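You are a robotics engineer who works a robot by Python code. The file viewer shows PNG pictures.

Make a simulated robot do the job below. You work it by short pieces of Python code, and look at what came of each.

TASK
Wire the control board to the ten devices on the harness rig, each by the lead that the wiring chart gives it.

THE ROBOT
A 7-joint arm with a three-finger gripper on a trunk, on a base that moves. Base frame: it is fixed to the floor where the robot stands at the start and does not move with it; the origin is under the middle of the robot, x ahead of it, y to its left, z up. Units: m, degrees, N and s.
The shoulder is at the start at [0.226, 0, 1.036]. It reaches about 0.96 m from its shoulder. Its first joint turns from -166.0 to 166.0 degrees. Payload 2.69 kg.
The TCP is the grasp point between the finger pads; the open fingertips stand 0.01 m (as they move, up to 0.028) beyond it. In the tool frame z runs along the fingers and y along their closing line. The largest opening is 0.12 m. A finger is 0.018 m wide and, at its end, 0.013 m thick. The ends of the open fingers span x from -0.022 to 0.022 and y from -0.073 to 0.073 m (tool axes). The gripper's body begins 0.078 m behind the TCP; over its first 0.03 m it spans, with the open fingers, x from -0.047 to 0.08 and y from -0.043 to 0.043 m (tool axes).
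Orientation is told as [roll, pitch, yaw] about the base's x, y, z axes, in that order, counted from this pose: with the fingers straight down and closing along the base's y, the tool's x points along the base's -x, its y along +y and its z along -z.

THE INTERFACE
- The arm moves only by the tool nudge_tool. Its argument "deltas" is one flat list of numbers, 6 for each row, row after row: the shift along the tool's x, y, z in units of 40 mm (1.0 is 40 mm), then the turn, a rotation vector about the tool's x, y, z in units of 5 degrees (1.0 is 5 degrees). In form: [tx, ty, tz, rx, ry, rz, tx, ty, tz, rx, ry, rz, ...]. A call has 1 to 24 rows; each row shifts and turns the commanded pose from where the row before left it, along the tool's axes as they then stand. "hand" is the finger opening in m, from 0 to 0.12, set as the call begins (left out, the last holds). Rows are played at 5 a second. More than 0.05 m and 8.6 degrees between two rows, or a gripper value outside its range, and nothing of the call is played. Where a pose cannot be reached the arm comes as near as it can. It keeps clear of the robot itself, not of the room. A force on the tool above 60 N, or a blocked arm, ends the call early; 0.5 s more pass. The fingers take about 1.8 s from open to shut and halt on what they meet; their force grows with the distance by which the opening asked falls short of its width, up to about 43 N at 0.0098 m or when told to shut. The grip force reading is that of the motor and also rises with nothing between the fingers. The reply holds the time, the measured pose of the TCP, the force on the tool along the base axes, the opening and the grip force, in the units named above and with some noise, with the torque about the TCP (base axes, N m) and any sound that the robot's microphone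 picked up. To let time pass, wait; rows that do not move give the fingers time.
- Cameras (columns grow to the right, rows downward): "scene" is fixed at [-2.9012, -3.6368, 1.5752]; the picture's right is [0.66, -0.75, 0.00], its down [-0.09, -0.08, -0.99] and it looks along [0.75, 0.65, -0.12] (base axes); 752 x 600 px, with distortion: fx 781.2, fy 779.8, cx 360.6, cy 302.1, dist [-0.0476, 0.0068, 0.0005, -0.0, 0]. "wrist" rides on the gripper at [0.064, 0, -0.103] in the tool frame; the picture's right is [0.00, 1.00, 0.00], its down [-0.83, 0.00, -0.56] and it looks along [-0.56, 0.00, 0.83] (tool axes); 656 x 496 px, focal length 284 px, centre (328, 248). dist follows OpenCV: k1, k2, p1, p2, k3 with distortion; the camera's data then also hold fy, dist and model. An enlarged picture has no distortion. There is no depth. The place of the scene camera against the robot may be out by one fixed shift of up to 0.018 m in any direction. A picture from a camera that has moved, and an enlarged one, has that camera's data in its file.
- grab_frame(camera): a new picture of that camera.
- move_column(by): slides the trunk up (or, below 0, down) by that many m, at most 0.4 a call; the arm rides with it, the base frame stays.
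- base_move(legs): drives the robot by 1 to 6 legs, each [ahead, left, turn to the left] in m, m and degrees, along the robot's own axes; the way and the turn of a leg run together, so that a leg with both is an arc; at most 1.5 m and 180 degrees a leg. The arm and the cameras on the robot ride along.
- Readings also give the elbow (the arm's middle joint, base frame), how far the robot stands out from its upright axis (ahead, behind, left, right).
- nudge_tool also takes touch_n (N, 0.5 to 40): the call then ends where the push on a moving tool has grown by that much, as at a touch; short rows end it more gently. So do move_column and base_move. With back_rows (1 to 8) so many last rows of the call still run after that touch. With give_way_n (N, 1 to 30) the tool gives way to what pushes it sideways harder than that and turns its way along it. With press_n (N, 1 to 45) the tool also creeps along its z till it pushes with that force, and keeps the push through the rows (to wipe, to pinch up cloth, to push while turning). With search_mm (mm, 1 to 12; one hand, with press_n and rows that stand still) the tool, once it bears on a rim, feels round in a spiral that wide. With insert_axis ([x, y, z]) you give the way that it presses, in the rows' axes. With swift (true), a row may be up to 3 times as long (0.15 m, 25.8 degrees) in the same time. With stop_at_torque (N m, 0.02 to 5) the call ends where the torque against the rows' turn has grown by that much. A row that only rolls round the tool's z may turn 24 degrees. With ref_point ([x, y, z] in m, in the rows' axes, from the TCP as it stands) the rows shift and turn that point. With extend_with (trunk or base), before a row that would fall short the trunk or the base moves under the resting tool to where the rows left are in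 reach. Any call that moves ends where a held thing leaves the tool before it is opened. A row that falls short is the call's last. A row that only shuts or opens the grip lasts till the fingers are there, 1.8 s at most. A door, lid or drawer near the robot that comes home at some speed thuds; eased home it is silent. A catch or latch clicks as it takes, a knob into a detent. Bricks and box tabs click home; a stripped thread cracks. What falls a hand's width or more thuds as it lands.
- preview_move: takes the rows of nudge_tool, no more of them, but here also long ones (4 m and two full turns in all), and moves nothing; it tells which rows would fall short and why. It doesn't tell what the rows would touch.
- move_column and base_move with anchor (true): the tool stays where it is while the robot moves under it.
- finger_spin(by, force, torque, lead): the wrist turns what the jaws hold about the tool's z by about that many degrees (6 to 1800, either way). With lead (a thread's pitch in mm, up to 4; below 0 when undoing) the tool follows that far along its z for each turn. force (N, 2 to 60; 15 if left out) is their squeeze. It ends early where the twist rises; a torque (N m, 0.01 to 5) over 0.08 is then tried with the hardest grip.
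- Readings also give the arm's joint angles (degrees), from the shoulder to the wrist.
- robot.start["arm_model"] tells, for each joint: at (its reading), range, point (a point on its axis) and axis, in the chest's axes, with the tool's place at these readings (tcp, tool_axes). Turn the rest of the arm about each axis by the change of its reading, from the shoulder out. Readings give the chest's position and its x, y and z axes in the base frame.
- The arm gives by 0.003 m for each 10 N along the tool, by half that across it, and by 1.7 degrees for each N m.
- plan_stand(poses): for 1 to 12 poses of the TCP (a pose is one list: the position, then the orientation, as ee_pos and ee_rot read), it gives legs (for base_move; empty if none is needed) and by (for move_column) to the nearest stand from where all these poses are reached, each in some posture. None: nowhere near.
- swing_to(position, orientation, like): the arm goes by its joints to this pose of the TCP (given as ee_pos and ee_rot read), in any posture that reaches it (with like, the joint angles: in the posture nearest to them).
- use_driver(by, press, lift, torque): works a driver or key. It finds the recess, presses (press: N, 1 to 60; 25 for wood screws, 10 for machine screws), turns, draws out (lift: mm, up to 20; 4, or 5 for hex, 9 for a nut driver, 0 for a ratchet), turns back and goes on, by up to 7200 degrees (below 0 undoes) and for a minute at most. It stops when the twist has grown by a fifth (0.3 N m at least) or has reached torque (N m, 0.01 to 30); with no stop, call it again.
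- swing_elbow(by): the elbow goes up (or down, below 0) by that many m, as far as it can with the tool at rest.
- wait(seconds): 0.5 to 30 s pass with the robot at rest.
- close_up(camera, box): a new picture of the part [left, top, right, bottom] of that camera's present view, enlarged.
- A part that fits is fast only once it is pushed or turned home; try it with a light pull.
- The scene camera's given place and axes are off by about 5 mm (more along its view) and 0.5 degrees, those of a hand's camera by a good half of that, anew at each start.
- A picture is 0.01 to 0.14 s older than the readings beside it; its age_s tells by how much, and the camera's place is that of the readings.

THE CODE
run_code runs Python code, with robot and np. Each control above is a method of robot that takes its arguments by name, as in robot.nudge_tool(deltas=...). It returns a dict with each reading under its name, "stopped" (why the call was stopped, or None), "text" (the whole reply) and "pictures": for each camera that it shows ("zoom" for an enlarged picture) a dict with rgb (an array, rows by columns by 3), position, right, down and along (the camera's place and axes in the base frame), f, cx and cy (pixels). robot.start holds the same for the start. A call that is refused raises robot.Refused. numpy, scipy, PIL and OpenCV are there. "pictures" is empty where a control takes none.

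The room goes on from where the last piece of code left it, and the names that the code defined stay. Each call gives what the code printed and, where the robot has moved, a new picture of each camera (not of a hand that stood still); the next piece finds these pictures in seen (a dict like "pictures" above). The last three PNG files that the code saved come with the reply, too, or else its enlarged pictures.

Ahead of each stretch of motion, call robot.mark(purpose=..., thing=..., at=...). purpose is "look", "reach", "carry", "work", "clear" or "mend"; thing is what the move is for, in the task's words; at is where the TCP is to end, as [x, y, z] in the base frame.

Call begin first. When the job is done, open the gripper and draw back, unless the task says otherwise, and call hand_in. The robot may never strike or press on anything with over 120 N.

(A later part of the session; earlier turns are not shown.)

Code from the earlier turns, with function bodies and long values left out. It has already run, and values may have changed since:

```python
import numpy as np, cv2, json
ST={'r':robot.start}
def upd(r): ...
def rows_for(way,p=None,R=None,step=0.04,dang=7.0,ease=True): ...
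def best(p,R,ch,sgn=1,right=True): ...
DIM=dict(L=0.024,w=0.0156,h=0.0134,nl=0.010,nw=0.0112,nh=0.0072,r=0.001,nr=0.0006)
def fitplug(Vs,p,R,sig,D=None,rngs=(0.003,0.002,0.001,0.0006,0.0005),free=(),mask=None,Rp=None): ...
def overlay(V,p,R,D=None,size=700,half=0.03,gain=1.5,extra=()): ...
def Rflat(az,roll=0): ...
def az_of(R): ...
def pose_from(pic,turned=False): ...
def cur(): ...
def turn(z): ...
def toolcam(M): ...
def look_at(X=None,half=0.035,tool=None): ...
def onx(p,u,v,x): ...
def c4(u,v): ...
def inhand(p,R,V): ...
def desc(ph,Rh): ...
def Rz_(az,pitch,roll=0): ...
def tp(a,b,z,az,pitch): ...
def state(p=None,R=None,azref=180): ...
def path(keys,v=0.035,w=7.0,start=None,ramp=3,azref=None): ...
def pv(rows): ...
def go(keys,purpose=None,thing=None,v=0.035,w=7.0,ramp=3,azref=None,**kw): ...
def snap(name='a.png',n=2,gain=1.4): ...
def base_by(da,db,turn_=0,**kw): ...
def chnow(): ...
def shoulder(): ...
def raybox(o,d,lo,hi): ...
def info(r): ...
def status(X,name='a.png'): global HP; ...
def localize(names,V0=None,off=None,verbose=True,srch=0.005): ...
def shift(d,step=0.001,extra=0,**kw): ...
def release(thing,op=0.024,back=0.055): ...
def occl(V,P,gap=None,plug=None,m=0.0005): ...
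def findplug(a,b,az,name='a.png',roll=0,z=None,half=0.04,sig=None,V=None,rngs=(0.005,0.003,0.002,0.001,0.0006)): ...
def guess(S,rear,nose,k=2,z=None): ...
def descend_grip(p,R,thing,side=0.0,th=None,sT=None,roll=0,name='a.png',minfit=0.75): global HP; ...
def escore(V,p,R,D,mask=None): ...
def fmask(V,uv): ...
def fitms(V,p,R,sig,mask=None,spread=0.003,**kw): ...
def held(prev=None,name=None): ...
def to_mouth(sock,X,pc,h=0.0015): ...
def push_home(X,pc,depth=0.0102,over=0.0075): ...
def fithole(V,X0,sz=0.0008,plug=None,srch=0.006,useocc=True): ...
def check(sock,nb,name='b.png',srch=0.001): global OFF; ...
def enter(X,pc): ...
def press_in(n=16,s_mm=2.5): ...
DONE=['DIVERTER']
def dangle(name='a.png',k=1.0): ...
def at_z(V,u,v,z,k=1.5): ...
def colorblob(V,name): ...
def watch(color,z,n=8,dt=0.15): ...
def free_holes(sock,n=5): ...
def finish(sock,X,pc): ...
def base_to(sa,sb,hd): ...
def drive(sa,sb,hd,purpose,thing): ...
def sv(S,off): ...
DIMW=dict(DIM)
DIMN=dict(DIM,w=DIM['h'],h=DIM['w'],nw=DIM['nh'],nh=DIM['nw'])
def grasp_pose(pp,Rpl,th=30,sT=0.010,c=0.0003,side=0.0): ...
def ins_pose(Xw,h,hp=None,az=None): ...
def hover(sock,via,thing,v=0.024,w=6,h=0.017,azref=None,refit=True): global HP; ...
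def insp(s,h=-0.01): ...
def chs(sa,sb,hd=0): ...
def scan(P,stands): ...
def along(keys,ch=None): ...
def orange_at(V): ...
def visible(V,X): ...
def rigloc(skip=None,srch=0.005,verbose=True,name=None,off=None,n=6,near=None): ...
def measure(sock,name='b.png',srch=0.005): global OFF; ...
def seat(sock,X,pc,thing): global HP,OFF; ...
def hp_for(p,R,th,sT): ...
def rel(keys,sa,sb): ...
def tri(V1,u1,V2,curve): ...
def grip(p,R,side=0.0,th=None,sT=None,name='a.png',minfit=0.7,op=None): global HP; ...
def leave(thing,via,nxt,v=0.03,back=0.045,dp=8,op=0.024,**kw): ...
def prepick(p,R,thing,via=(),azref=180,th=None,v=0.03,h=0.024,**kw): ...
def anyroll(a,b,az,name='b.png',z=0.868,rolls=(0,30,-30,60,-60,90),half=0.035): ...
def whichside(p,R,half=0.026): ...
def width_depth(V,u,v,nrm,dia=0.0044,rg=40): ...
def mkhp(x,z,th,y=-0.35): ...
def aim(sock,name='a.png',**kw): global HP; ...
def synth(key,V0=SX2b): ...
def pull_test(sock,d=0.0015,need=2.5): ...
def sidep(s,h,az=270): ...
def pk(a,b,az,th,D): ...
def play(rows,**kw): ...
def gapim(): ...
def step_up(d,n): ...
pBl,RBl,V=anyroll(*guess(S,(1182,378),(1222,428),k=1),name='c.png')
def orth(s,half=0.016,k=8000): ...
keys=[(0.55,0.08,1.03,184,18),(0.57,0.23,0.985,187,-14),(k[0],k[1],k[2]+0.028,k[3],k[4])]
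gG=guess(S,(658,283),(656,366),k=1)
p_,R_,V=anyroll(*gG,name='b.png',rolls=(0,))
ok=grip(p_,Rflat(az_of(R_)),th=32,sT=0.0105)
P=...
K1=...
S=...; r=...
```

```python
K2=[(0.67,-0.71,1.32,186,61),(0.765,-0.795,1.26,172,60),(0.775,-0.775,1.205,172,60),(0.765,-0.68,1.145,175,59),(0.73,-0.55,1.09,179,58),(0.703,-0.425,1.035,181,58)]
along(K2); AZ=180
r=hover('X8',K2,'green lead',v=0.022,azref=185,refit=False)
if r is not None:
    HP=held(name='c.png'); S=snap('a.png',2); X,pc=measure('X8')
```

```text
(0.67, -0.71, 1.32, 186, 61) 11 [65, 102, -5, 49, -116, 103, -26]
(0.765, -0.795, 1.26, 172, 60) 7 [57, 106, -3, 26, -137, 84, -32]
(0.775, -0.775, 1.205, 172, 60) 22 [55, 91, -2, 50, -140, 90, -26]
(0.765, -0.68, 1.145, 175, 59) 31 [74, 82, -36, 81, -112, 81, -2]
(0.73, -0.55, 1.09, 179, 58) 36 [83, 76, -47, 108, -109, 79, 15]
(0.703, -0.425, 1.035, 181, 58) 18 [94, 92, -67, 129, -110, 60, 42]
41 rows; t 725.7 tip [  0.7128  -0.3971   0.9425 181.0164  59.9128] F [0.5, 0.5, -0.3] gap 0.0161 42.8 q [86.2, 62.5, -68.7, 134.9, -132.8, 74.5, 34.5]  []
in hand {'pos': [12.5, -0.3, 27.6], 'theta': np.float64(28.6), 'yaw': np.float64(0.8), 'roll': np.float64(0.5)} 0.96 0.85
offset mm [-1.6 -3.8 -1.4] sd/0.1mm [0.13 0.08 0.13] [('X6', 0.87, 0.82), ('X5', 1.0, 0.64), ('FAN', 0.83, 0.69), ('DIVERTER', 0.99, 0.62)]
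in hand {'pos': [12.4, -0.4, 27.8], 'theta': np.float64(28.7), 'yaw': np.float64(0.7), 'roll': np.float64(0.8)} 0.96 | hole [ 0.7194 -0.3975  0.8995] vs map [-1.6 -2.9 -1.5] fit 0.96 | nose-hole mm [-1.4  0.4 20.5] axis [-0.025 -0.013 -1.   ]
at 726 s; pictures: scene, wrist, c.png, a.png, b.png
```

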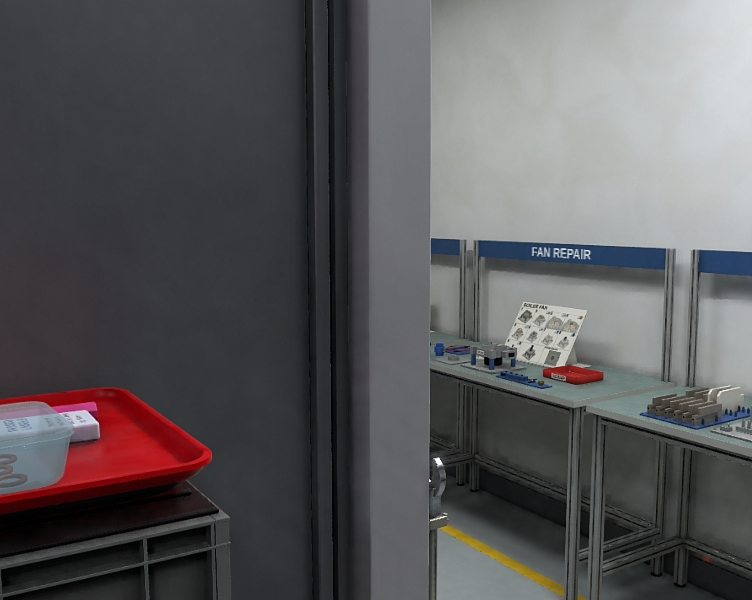

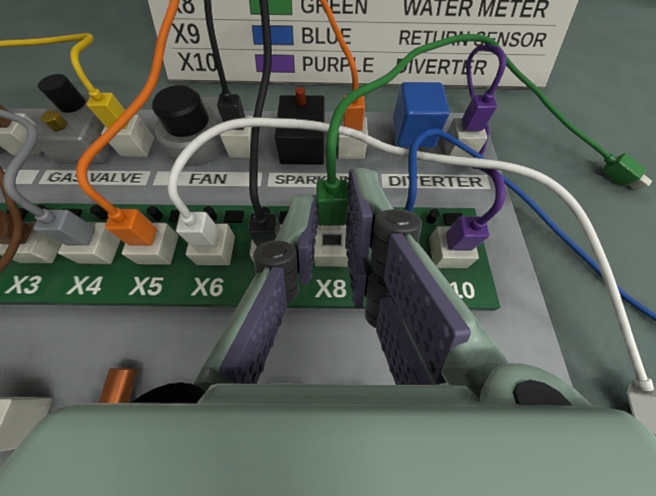

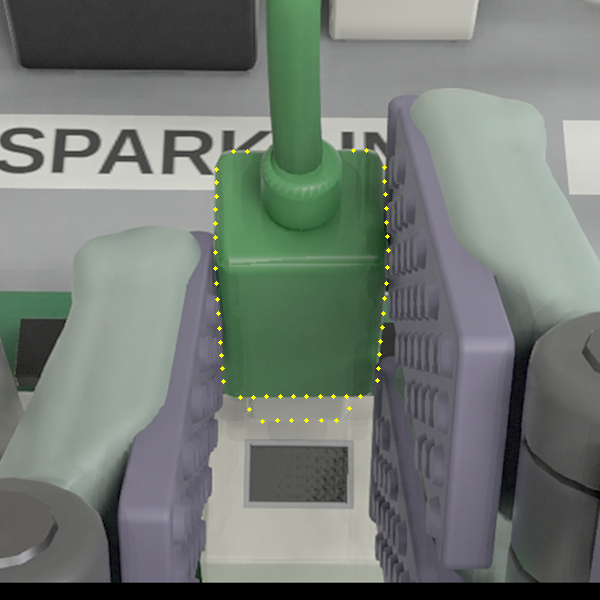

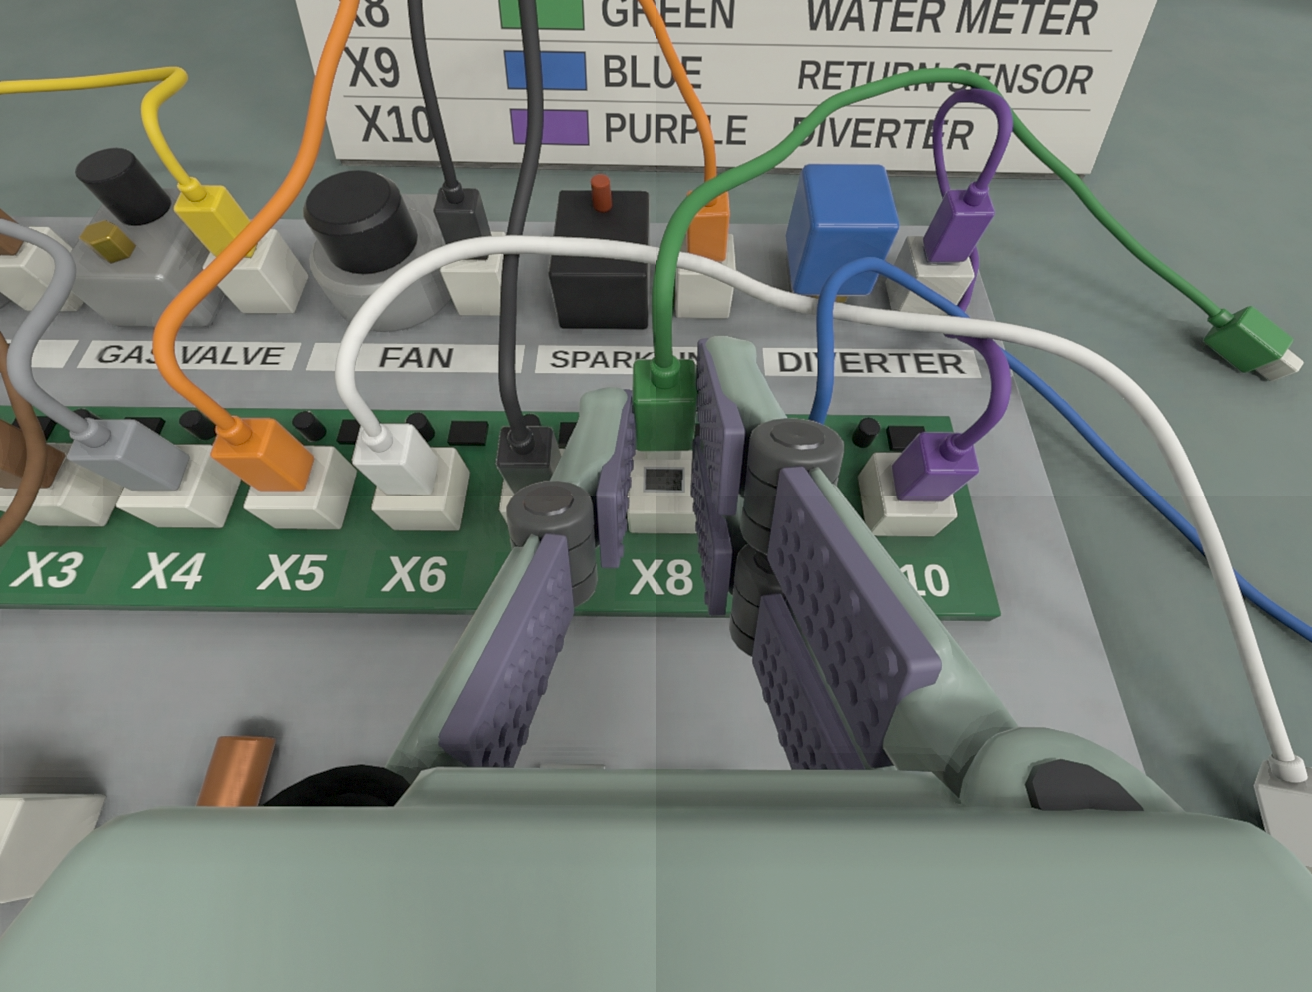

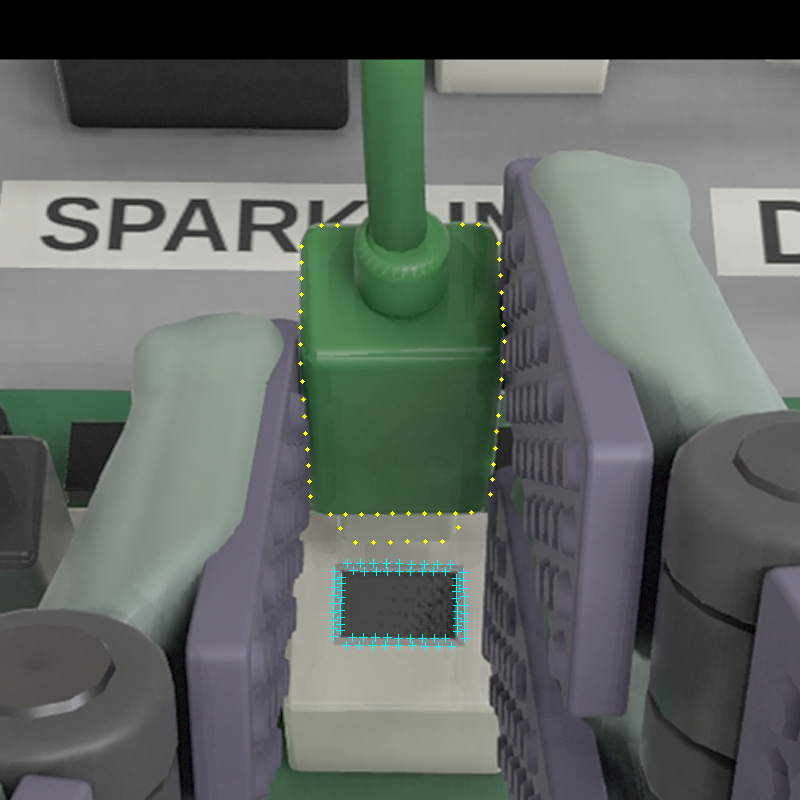

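```python
def pull_test(sock,d=0.0015,need=2.0):
    for i in range(3):
        p,R=cur(); r=play(np.vstack([rows_for([(p+[0,0,0.0006 if i==0 else 0.001],R,0.001)],p,R),np.zeros((3,6))])); F=r.get('mean force')
        hd=[l for l in r['text'].split('\n') if 'heard' in l]; print('pull: force',F,'gap',r['finger_gap'],hd)
        if hd: return 0
        if F[2]<-need: break
    return F[2]
ok=seat('X8',X,pc,'green lead'); print(ok,len(DONE),state())
S=snap('a.png',2)
```

```text
offset mm [-0.2 -4.5 -1. ] sd/0.1mm [0.18 0.08 0.16] [('X6', 0.93, 0.85), ('SPARK UNIT', 0.72, 0.66), ('X5', 1.0, 0.4), ('FAN', 0.78, 0.82)]
in hand {'pos': [11.9, -0.3, 27.9], 'theta': np.float64(30.4), 'yaw': np.float64(0.3), 'roll': np.float64(1.1)} 0.94 | hole [ 0.7205 -0.3991  0.9   ] vs map [-0.5 -4.5 -1. ] fit 0.51 | nose-hole mm [-1.4  0.2  4.5] axis [ 0.027 -0.008 -1.   ]
mouth F [0.5, 0.4, -0.1] 
({'time_s': 734.3, 'wrist_force': [-1.5, 1.6, 1.9], 'mean force': [-1.78, 0.83, 7.25], 'moment': [0.1, 0.0, 0.03], 'finger_gap': 0.0161, 'grip_force': 42.6, 'stopped': 'stopped in row 3: it sank and bears again, or is held from two sides; the commanded pose is now the measured one'}, ['the tool went since the first touch: [-0.0017, 0.0008, -0.0104]', 'heard: snap', 'stopped in row 3: it sank and bears again, or is held from two sides; the commanded pose is now the measured one']) moved [ -2.2   1.2 -11.4]
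pull: force [0.01, 0.57, 0.42] gap 0.0161 []
pull: force [-1.47, 1.96, -2.11] gap 0.0161 []
SEATED X8
True 17 [  0.71368351  -0.39879419   0.91128234 181.34083135  63.32688611]
at 737 s; pictures: scene, wrist, b.png, c.png, a.png
```

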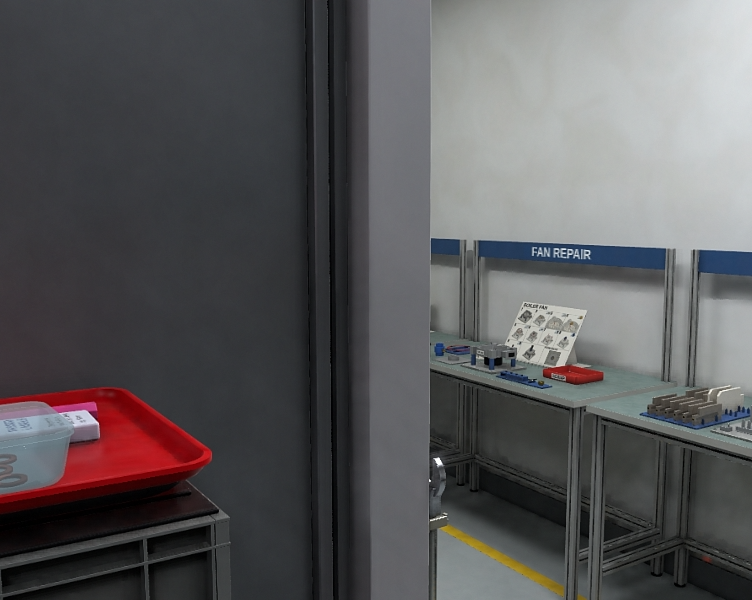

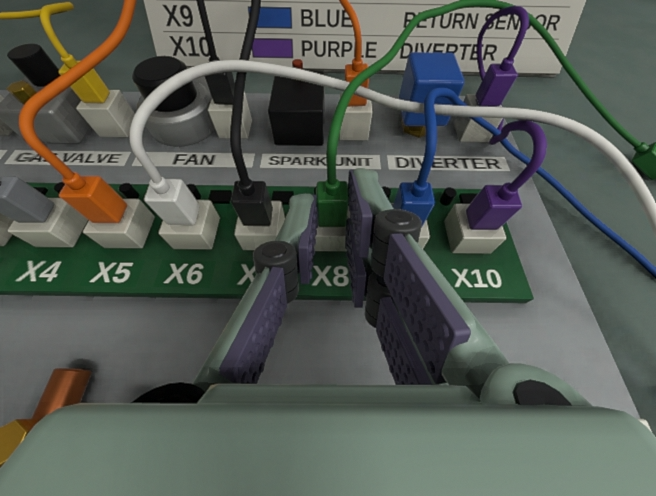

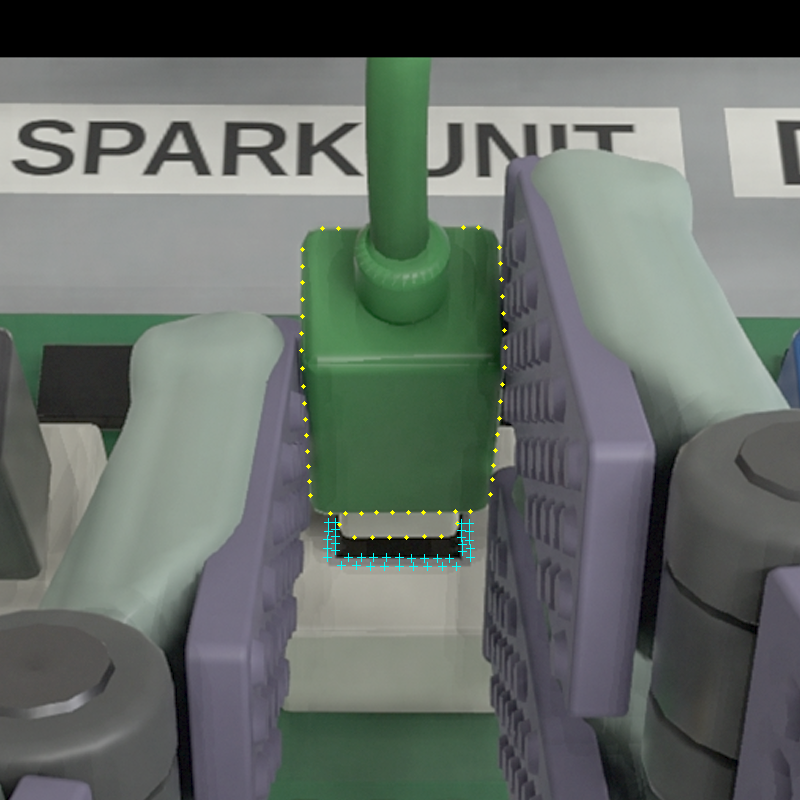

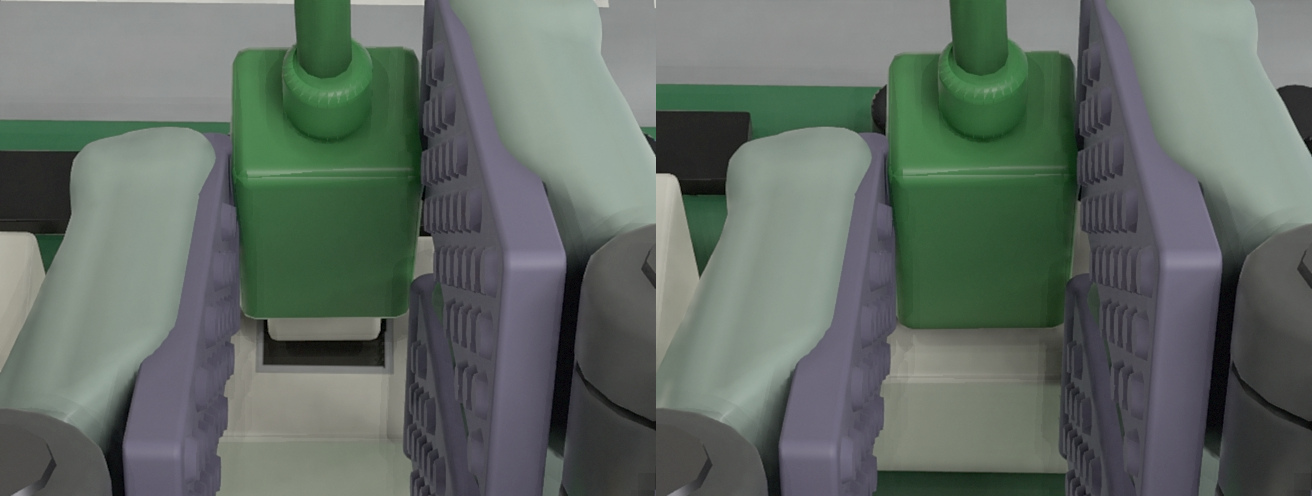

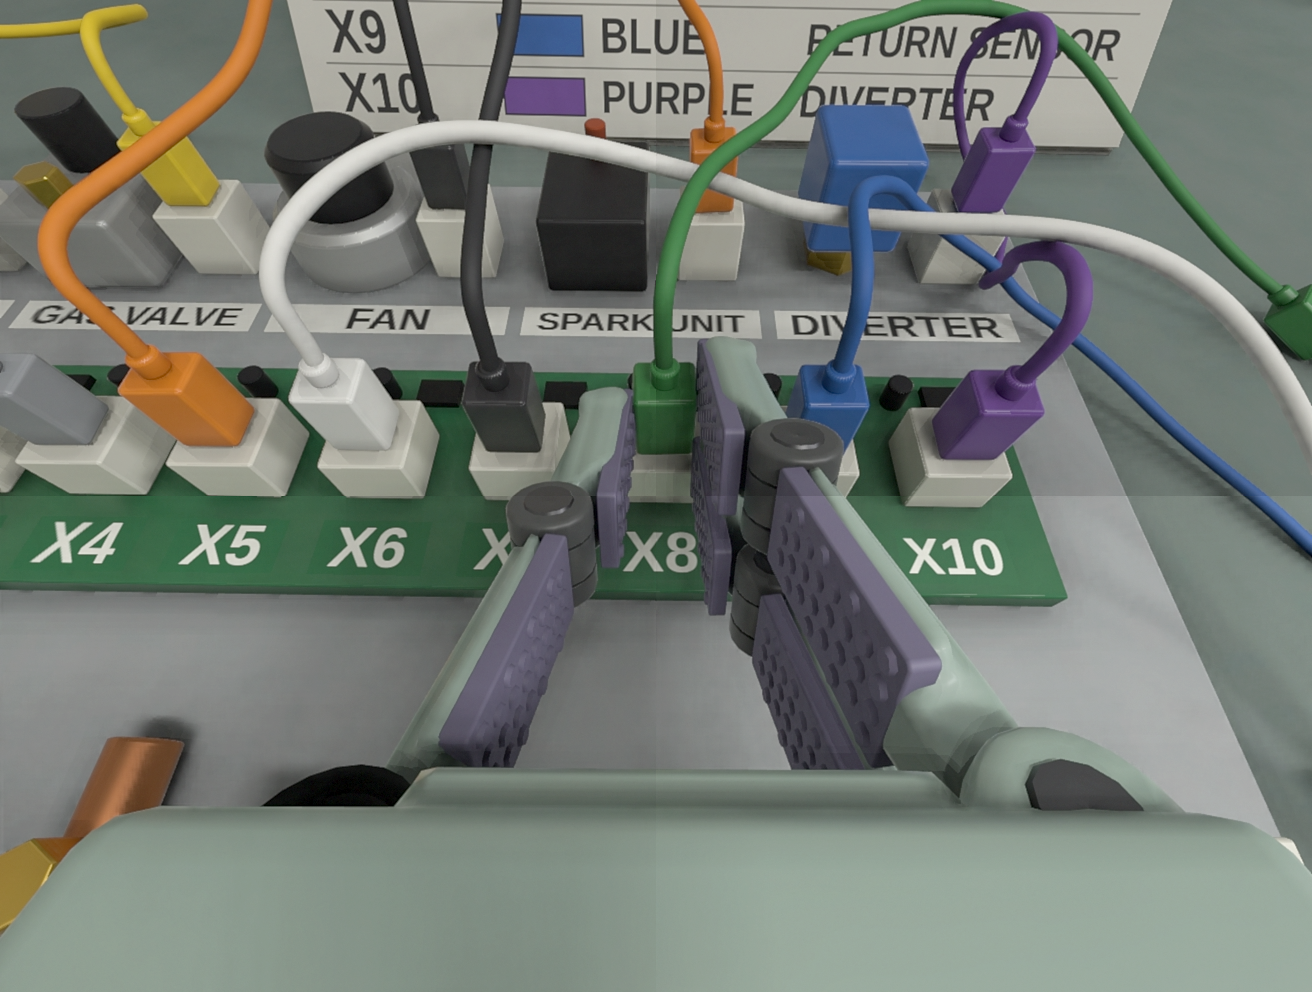

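```python
DIM.update(DIMN); RBf=Rflat(az_of(RBl)); pB_=pBl.copy()
hp,(g,Rg)=hp_for(pB_,RBf,36,0.0108); k=state(g,Rg,210); print(k,desc(*hp))
via=[(0.625,-0.46,0.99,188,42),(0.60,-0.59,1.015,205,8),(0.625,-0.667,0.955,217,-26),(k[0],k[1],k[2]+0.028,k[3],k[4])]
along(via+[tuple(k.round(3))])
r=leave('green lead',via,'blue lead, second plug',back=0.04,dp=5,op=0.025)
S=snap('a.png',2)
```

```text
[  0.63339592  -0.66983255   0.87375933 218.53352415 -36.        ] {'pos': [11.3, 0.0, 25.1], 'theta': np.float64(36.0), 'yaw': np.float64(0.0), 'roll': np.float64(0.0)}
(0.625, -0.46, 0.99, 188, 42) 20 [102, 89, -64, 127, -89, 72, 20]
(0.6, -0.59, 1.015, 205, 8) 9 [87, 102, -66, 86, -76, 106, -19]
(0.625, -0.667, 0.955, 217, -26) 2 [65, 110, -97, 61, -87, 113, -45]
(np.float64(0.633395921582325), np.float64(-0.6698325544406545), np.float64(0.9017593266966566), np.float64(218.53352414506094), np.float64(-36.0)) 4 [58, 109, -110, 59, -88, 110, -44]
(np.float64(0.633), np.float64(-0.67), np.float64(0.874), np.float64(218.534), np.float64(-36.0)) 6 [58, 107, -111, 60, -88, 108, -43]
20 rows; t 741.5 tip [  0.63    -0.6702   0.9034 218.5057 -36.1534] F [0.3, -0.8, 0.3] gap 0.0248 0.0 q [58.0, 107.0, -107.0, 58.9, -90.9, 112.2, -44.2]  []
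at 742 s; pictures: scene, wrist, a.png
```

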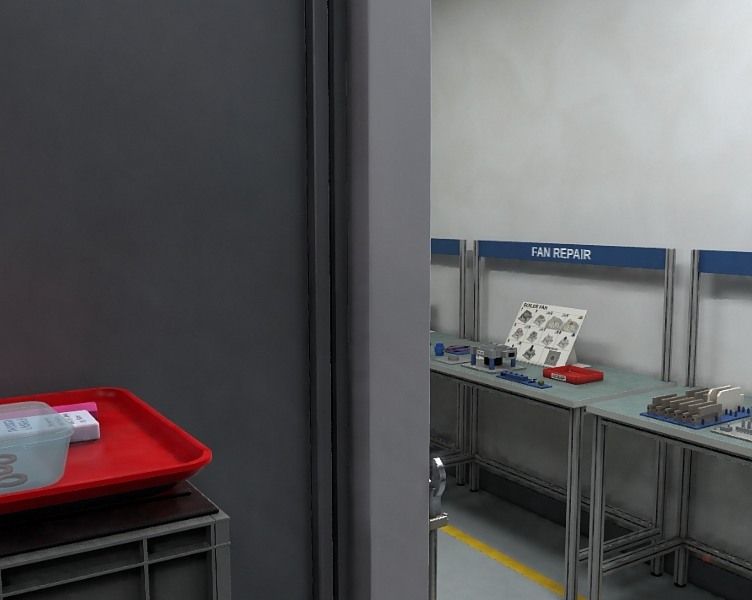

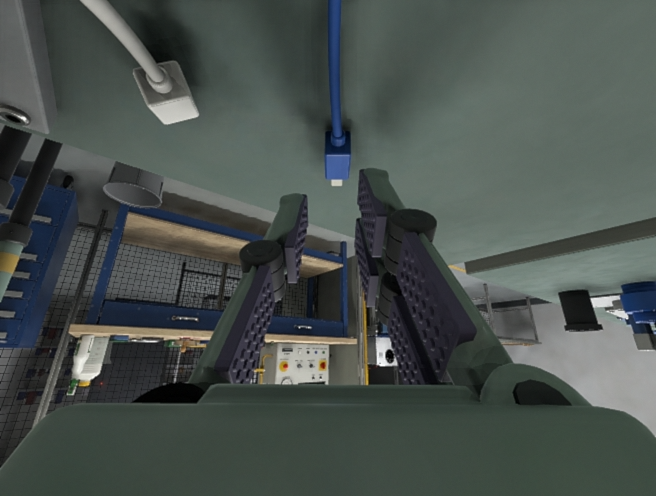

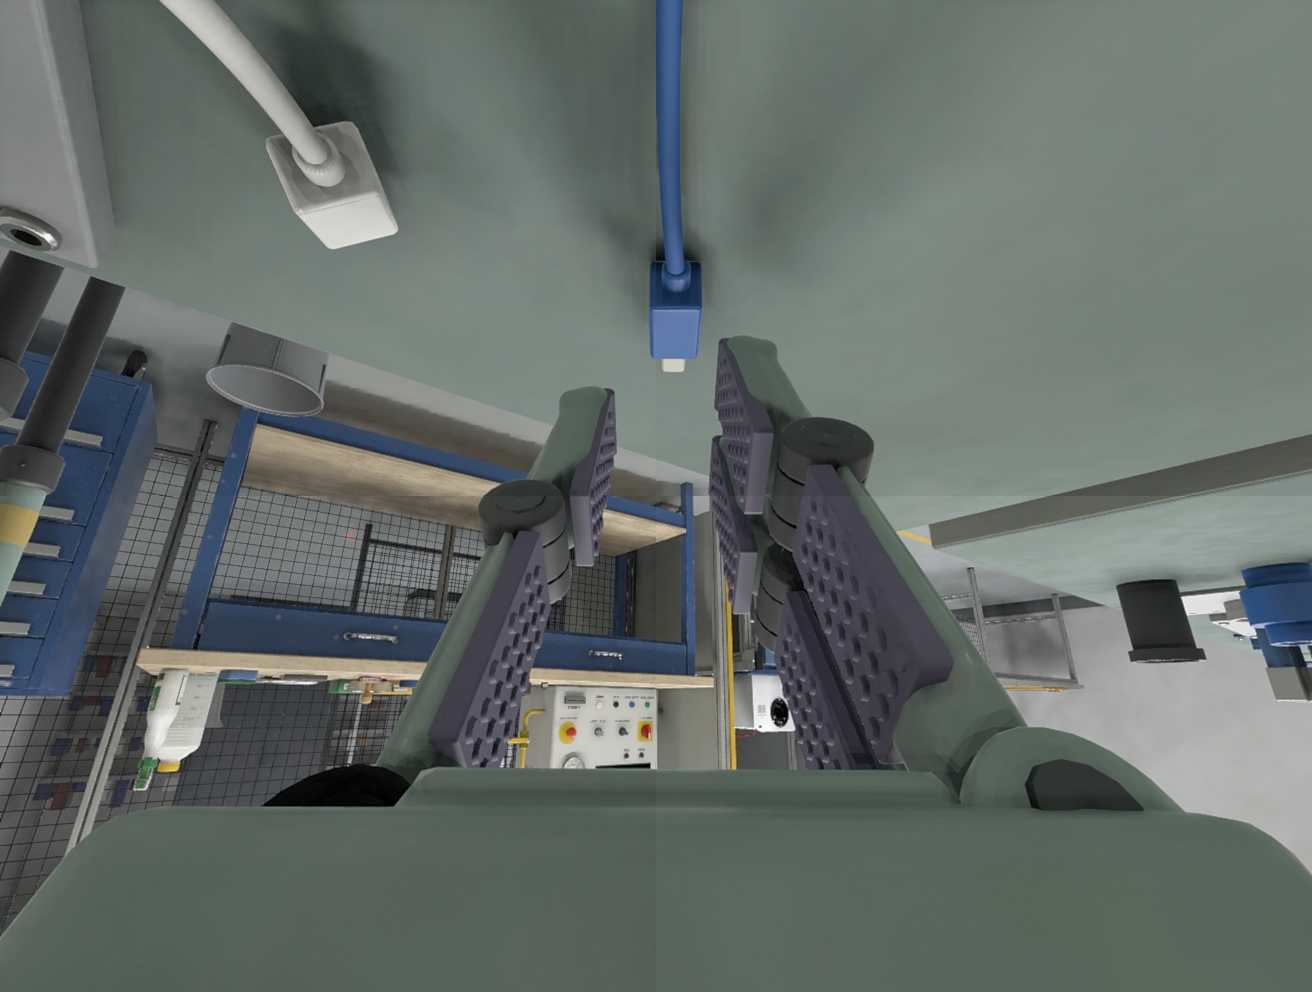

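```python
gB=guess(S,(676,283),(674,366),k=1); p_,R_,V=anyroll(*gB,name='b.png',rolls=(90,60))
DIM.update(DIMN)
ok=grip(p_,Rflat(az_of(R_)),th=36,sT=0.011); print(ok, state(azref=218), ST['r']['wrist_force'],ST['r']['joint angles'])
```

```text
plug [ 0.6427 -0.6629  0.8711] az -140.9 slope -1.4 roll 90.2 1.0 0.97
to go [  3.5   0.1 -28.5] turn 0.7 fit 0.98 0.97 plug [ 0.6427 -0.663   0.871 ] up [-0.02  0.    1.  ]
 F [0.4, 0.23, -0.16]
left: along 1.2 across 0.7 z -0.2 1.0 0.9 {'pos': [10.9, 0.8, 26.2], 'theta': np.float64(37.3), 'yaw': np.float64(0.0), 'roll': np.float64(-0.0)}
({'time_s': 745.1, 'wrist_force': [-0.1, -0.6, -0.2], 'mean force': [0.2, 0.29, 0.02], 'moment': [0.03, 0.04, 0.03], 'finger_gap': 0.0146, 'grip_force': 39.2}, [])
in hand {'pos': [10.2, -0.2, 27.2], 'theta': np.float64(37.1), 'yaw': np.float64(0.5), 'roll': np.float64(-0.8)} 0.94 0.82
True [  0.63674642  -0.66910881   0.87484842 219.53204458 -36.04669746] [-0.1, -0.6, -0.2] [57.1, 106.9, -111.6, 60.0, -88.3, 108.0, -43.2]
at 745 s; pictures: scene, wrist, b.png, a.png
```

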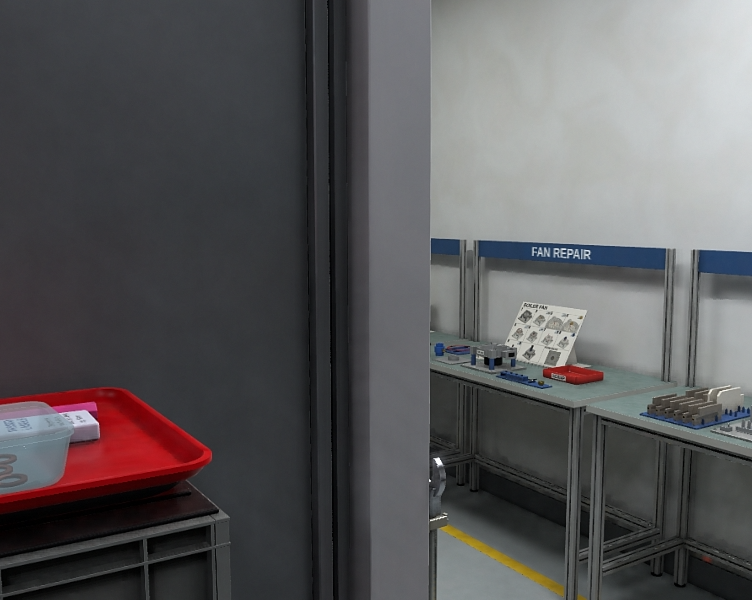

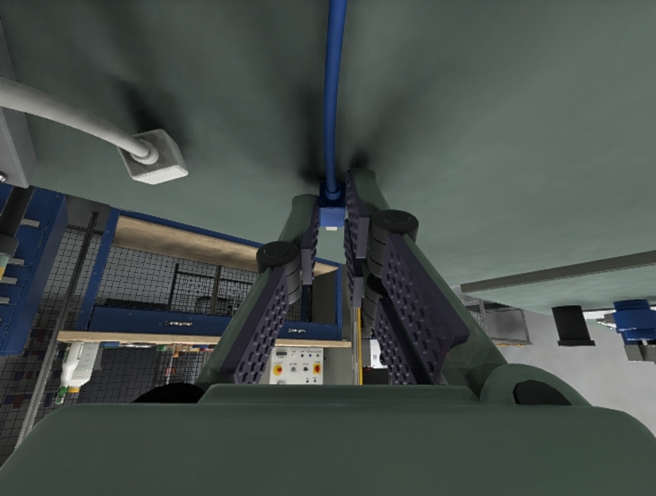

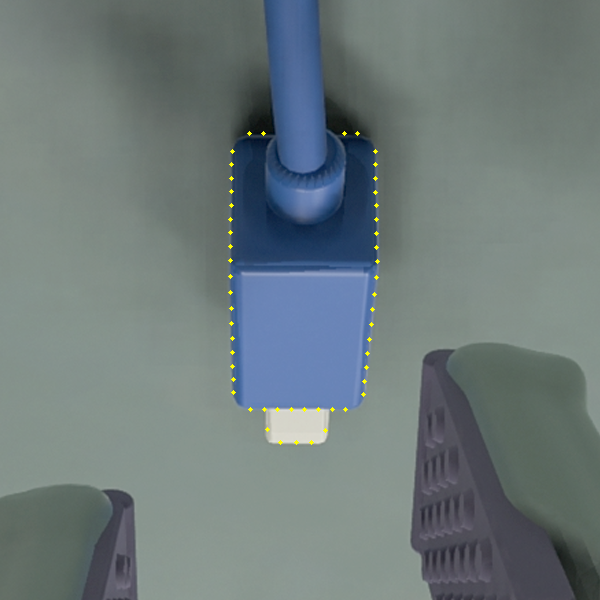

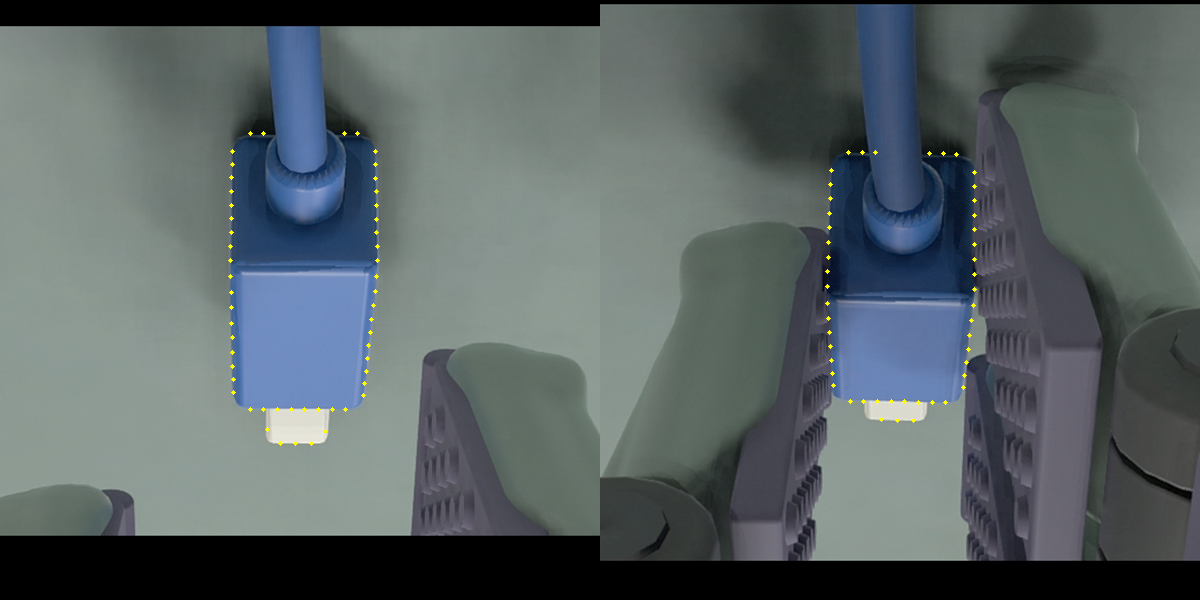

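```python
AZ=270
via=[(0.64,-0.666,0.915,221,-26),(0.66,-0.635,1.03,230,8),(0.675,-0.55,1.17,245,42),(0.66,-0.44,1.21,258,53),(0.625,-0.35,1.13,268,53),(0.612,-0.325,1.02,271,53)]
along(via)
r=hover('RETURN SENSOR',via,'blue lead',v=0.028,azref=220,refit=False)
if r is not None and not r['stopped']:
    HP=held(name='c.png'); S=snap('a.png',2); X,pc=measure('RETURN SENSOR')
```

```text
(0.64, -0.666, 0.915, 221, -26) 6 [64, 107, -99, 63, -89, 109, -46]
(0.66, -0.635, 1.03, 230, 8) 6 [73, 107, -74, 59, -76, 108, -58]
(0.675, -0.55, 1.17, 245, 42) 2 [68, 110, -64, 40, -49, 113, -67]
(0.66, -0.44, 1.21, 258, 53) 5 [69, 107, -58, 55, -36, 110, -59]
(0.625, -0.35, 1.13, 268, 53) 16 [74, 96, -58, 82, -35, 99, -57]
(0.612, -0.325, 1.02, 271, 53) 24 [79, 89, -68, 96, -39, 91, -63]
32 rows; t 752.5 tip [  0.6149  -0.3261   0.9402 270.8075  53.1815] F [0.3, 0.2, 0.1] gap 0.0146 38.5 q [81.0, 81.7, -73.5, 99.2, -45.8, 87.9, -66.6]  []
in hand {'pos': [10.0, -0.3, 27.7], 'theta': np.float64(36.5), 'yaw': np.float64(0.4), 'roll': np.float64(-1.0)} 0.96 0.88
offset mm [ 0.4 -1.8 -1.4] sd/0.1mm [0.11 0.08 0.14] [('FLOW SENSOR', 1.0, 0.2), ('X6', 0.96, 0.34), ('X7', 0.98, 0.72), ('X5', 1.0, 0.96), ('X8', 0.63, 0.31), ('X4', 0.85, 0.19)]
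in hand {'pos': [10.1, -0.3, 27.7], 'theta': np.float64(36.4), 'yaw': np.float64(0.4), 'roll': np.float64(-1.0)} 0.94 | hole [ 0.613  -0.3174  0.8996] vs map [ 0.4 -1.9 -1.4] fit 0.21 | nose-hole mm [ 1.9 -3.1 15.5] axis [ 0.012 -0.008 -1.   ]
at 752 s; pictures: scene, wrist, c.png, a.png, b.png
```

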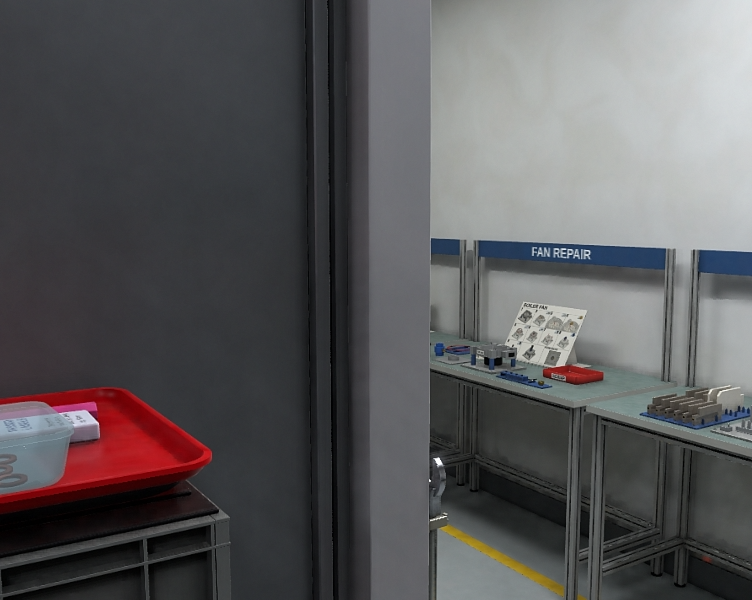

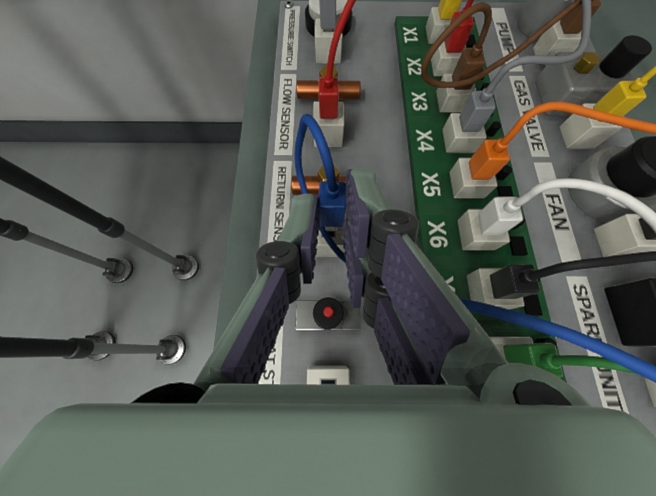

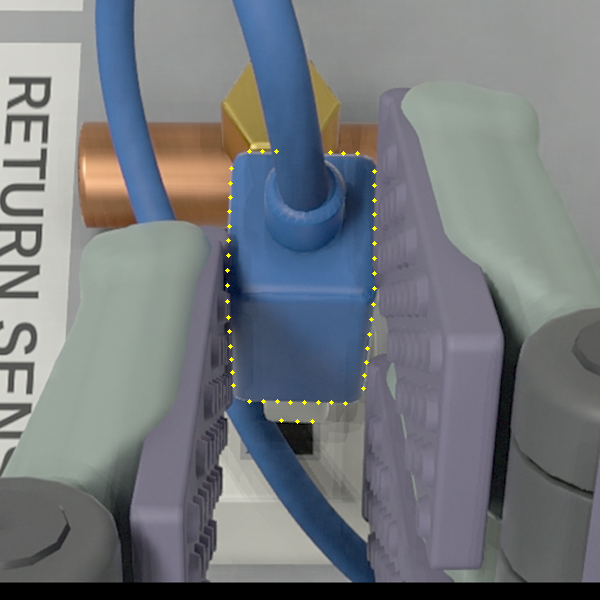

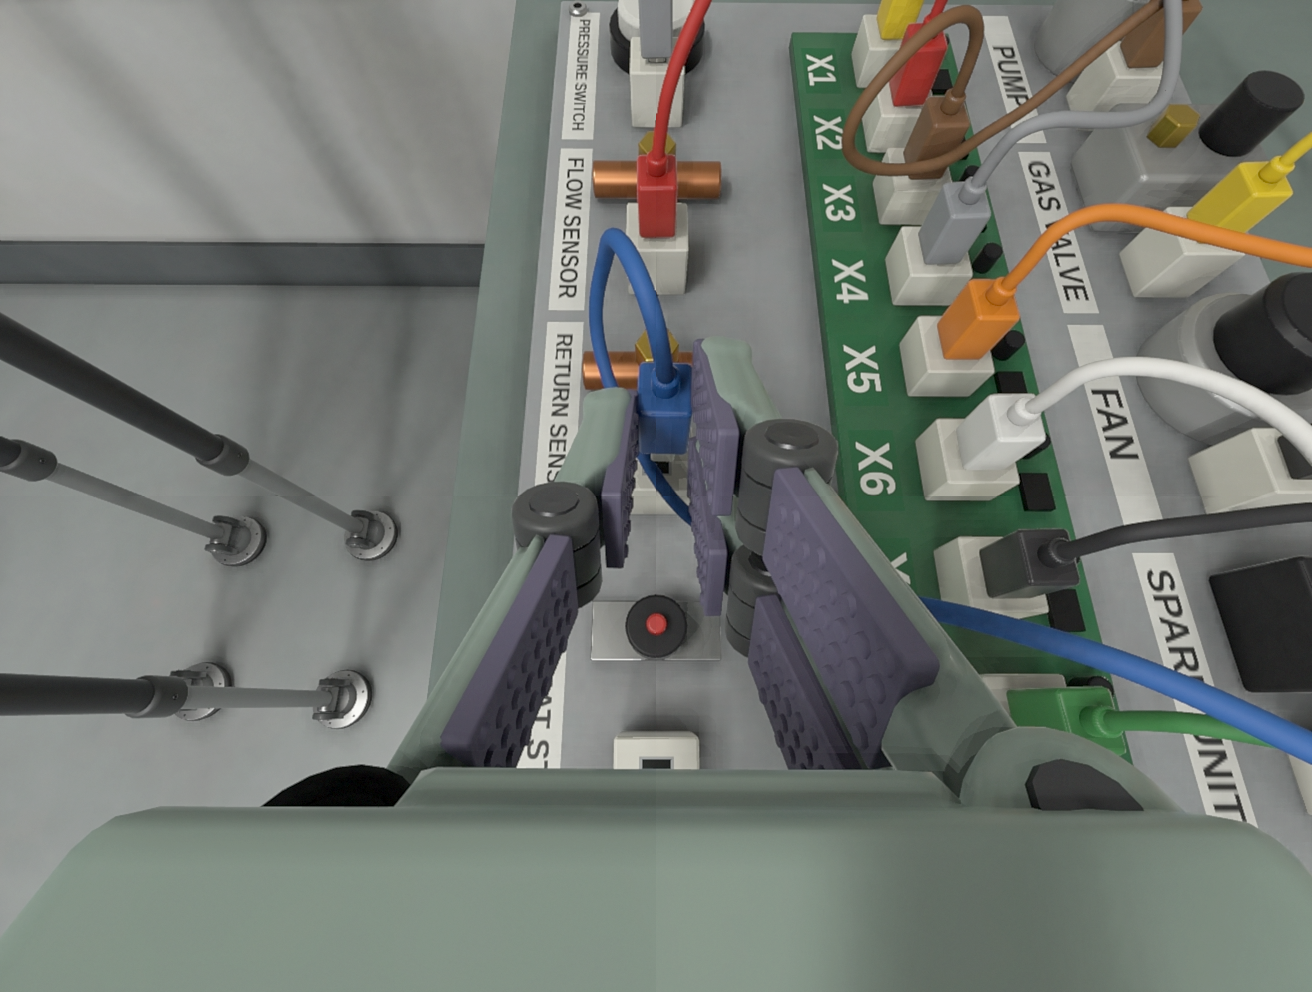

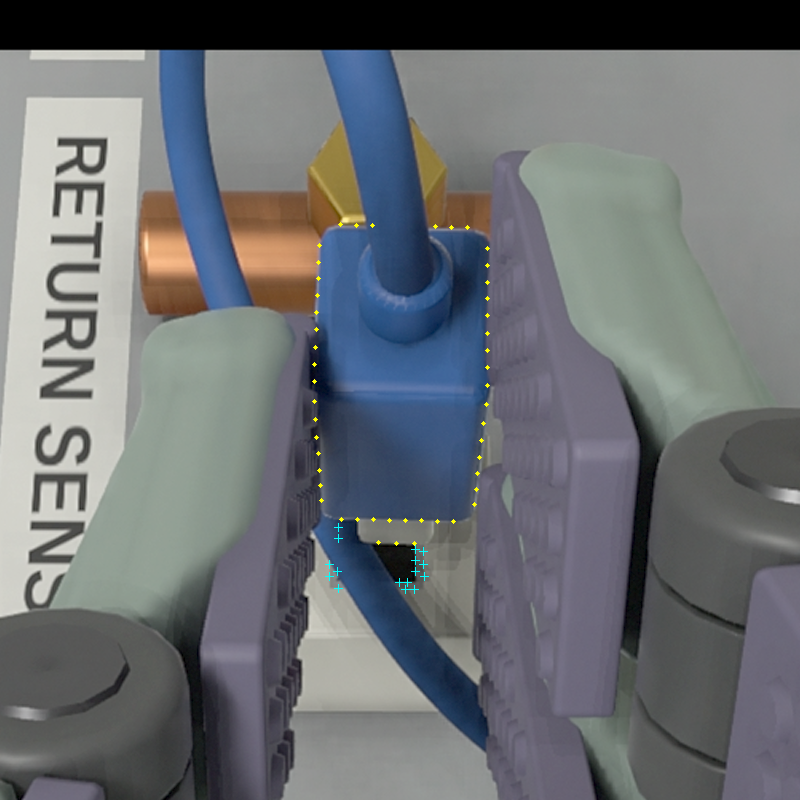

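```python
keys=[(0.607,-0.324,0.975,265,53),(0.565,-0.305,1.01,240,53),(0.54,-0.295,0.975,232,53)]
along(keys)
r=go(keys,'mend','blue lead',v=0.02,w=6,azref=270)
S=snap('a.png',2)
```

```text
(0.607, -0.324, 0.975, 265, 53) 28 [83, 81, -68, 103, -47, 87, -58]
(0.565, -0.305, 1.01, 240, 53) 20 [103, 93, -69, 127, -45, 61, -37]
(0.54, -0.295, 0.975, 232, 53) 9 [114, 102, -76, 138, -42, 44, -38]
11 rows; t 755.0 tip [  0.5406  -0.2961   0.9742 232.3916  52.8301] F [0.3, -0.7, 0.2] gap 0.0138 38.9 q [109.4, 88.0, -70.7, 138.0, -55.6, 55.4, -26.1]  []
at 755 s; pictures: scene, wrist, a.png
```

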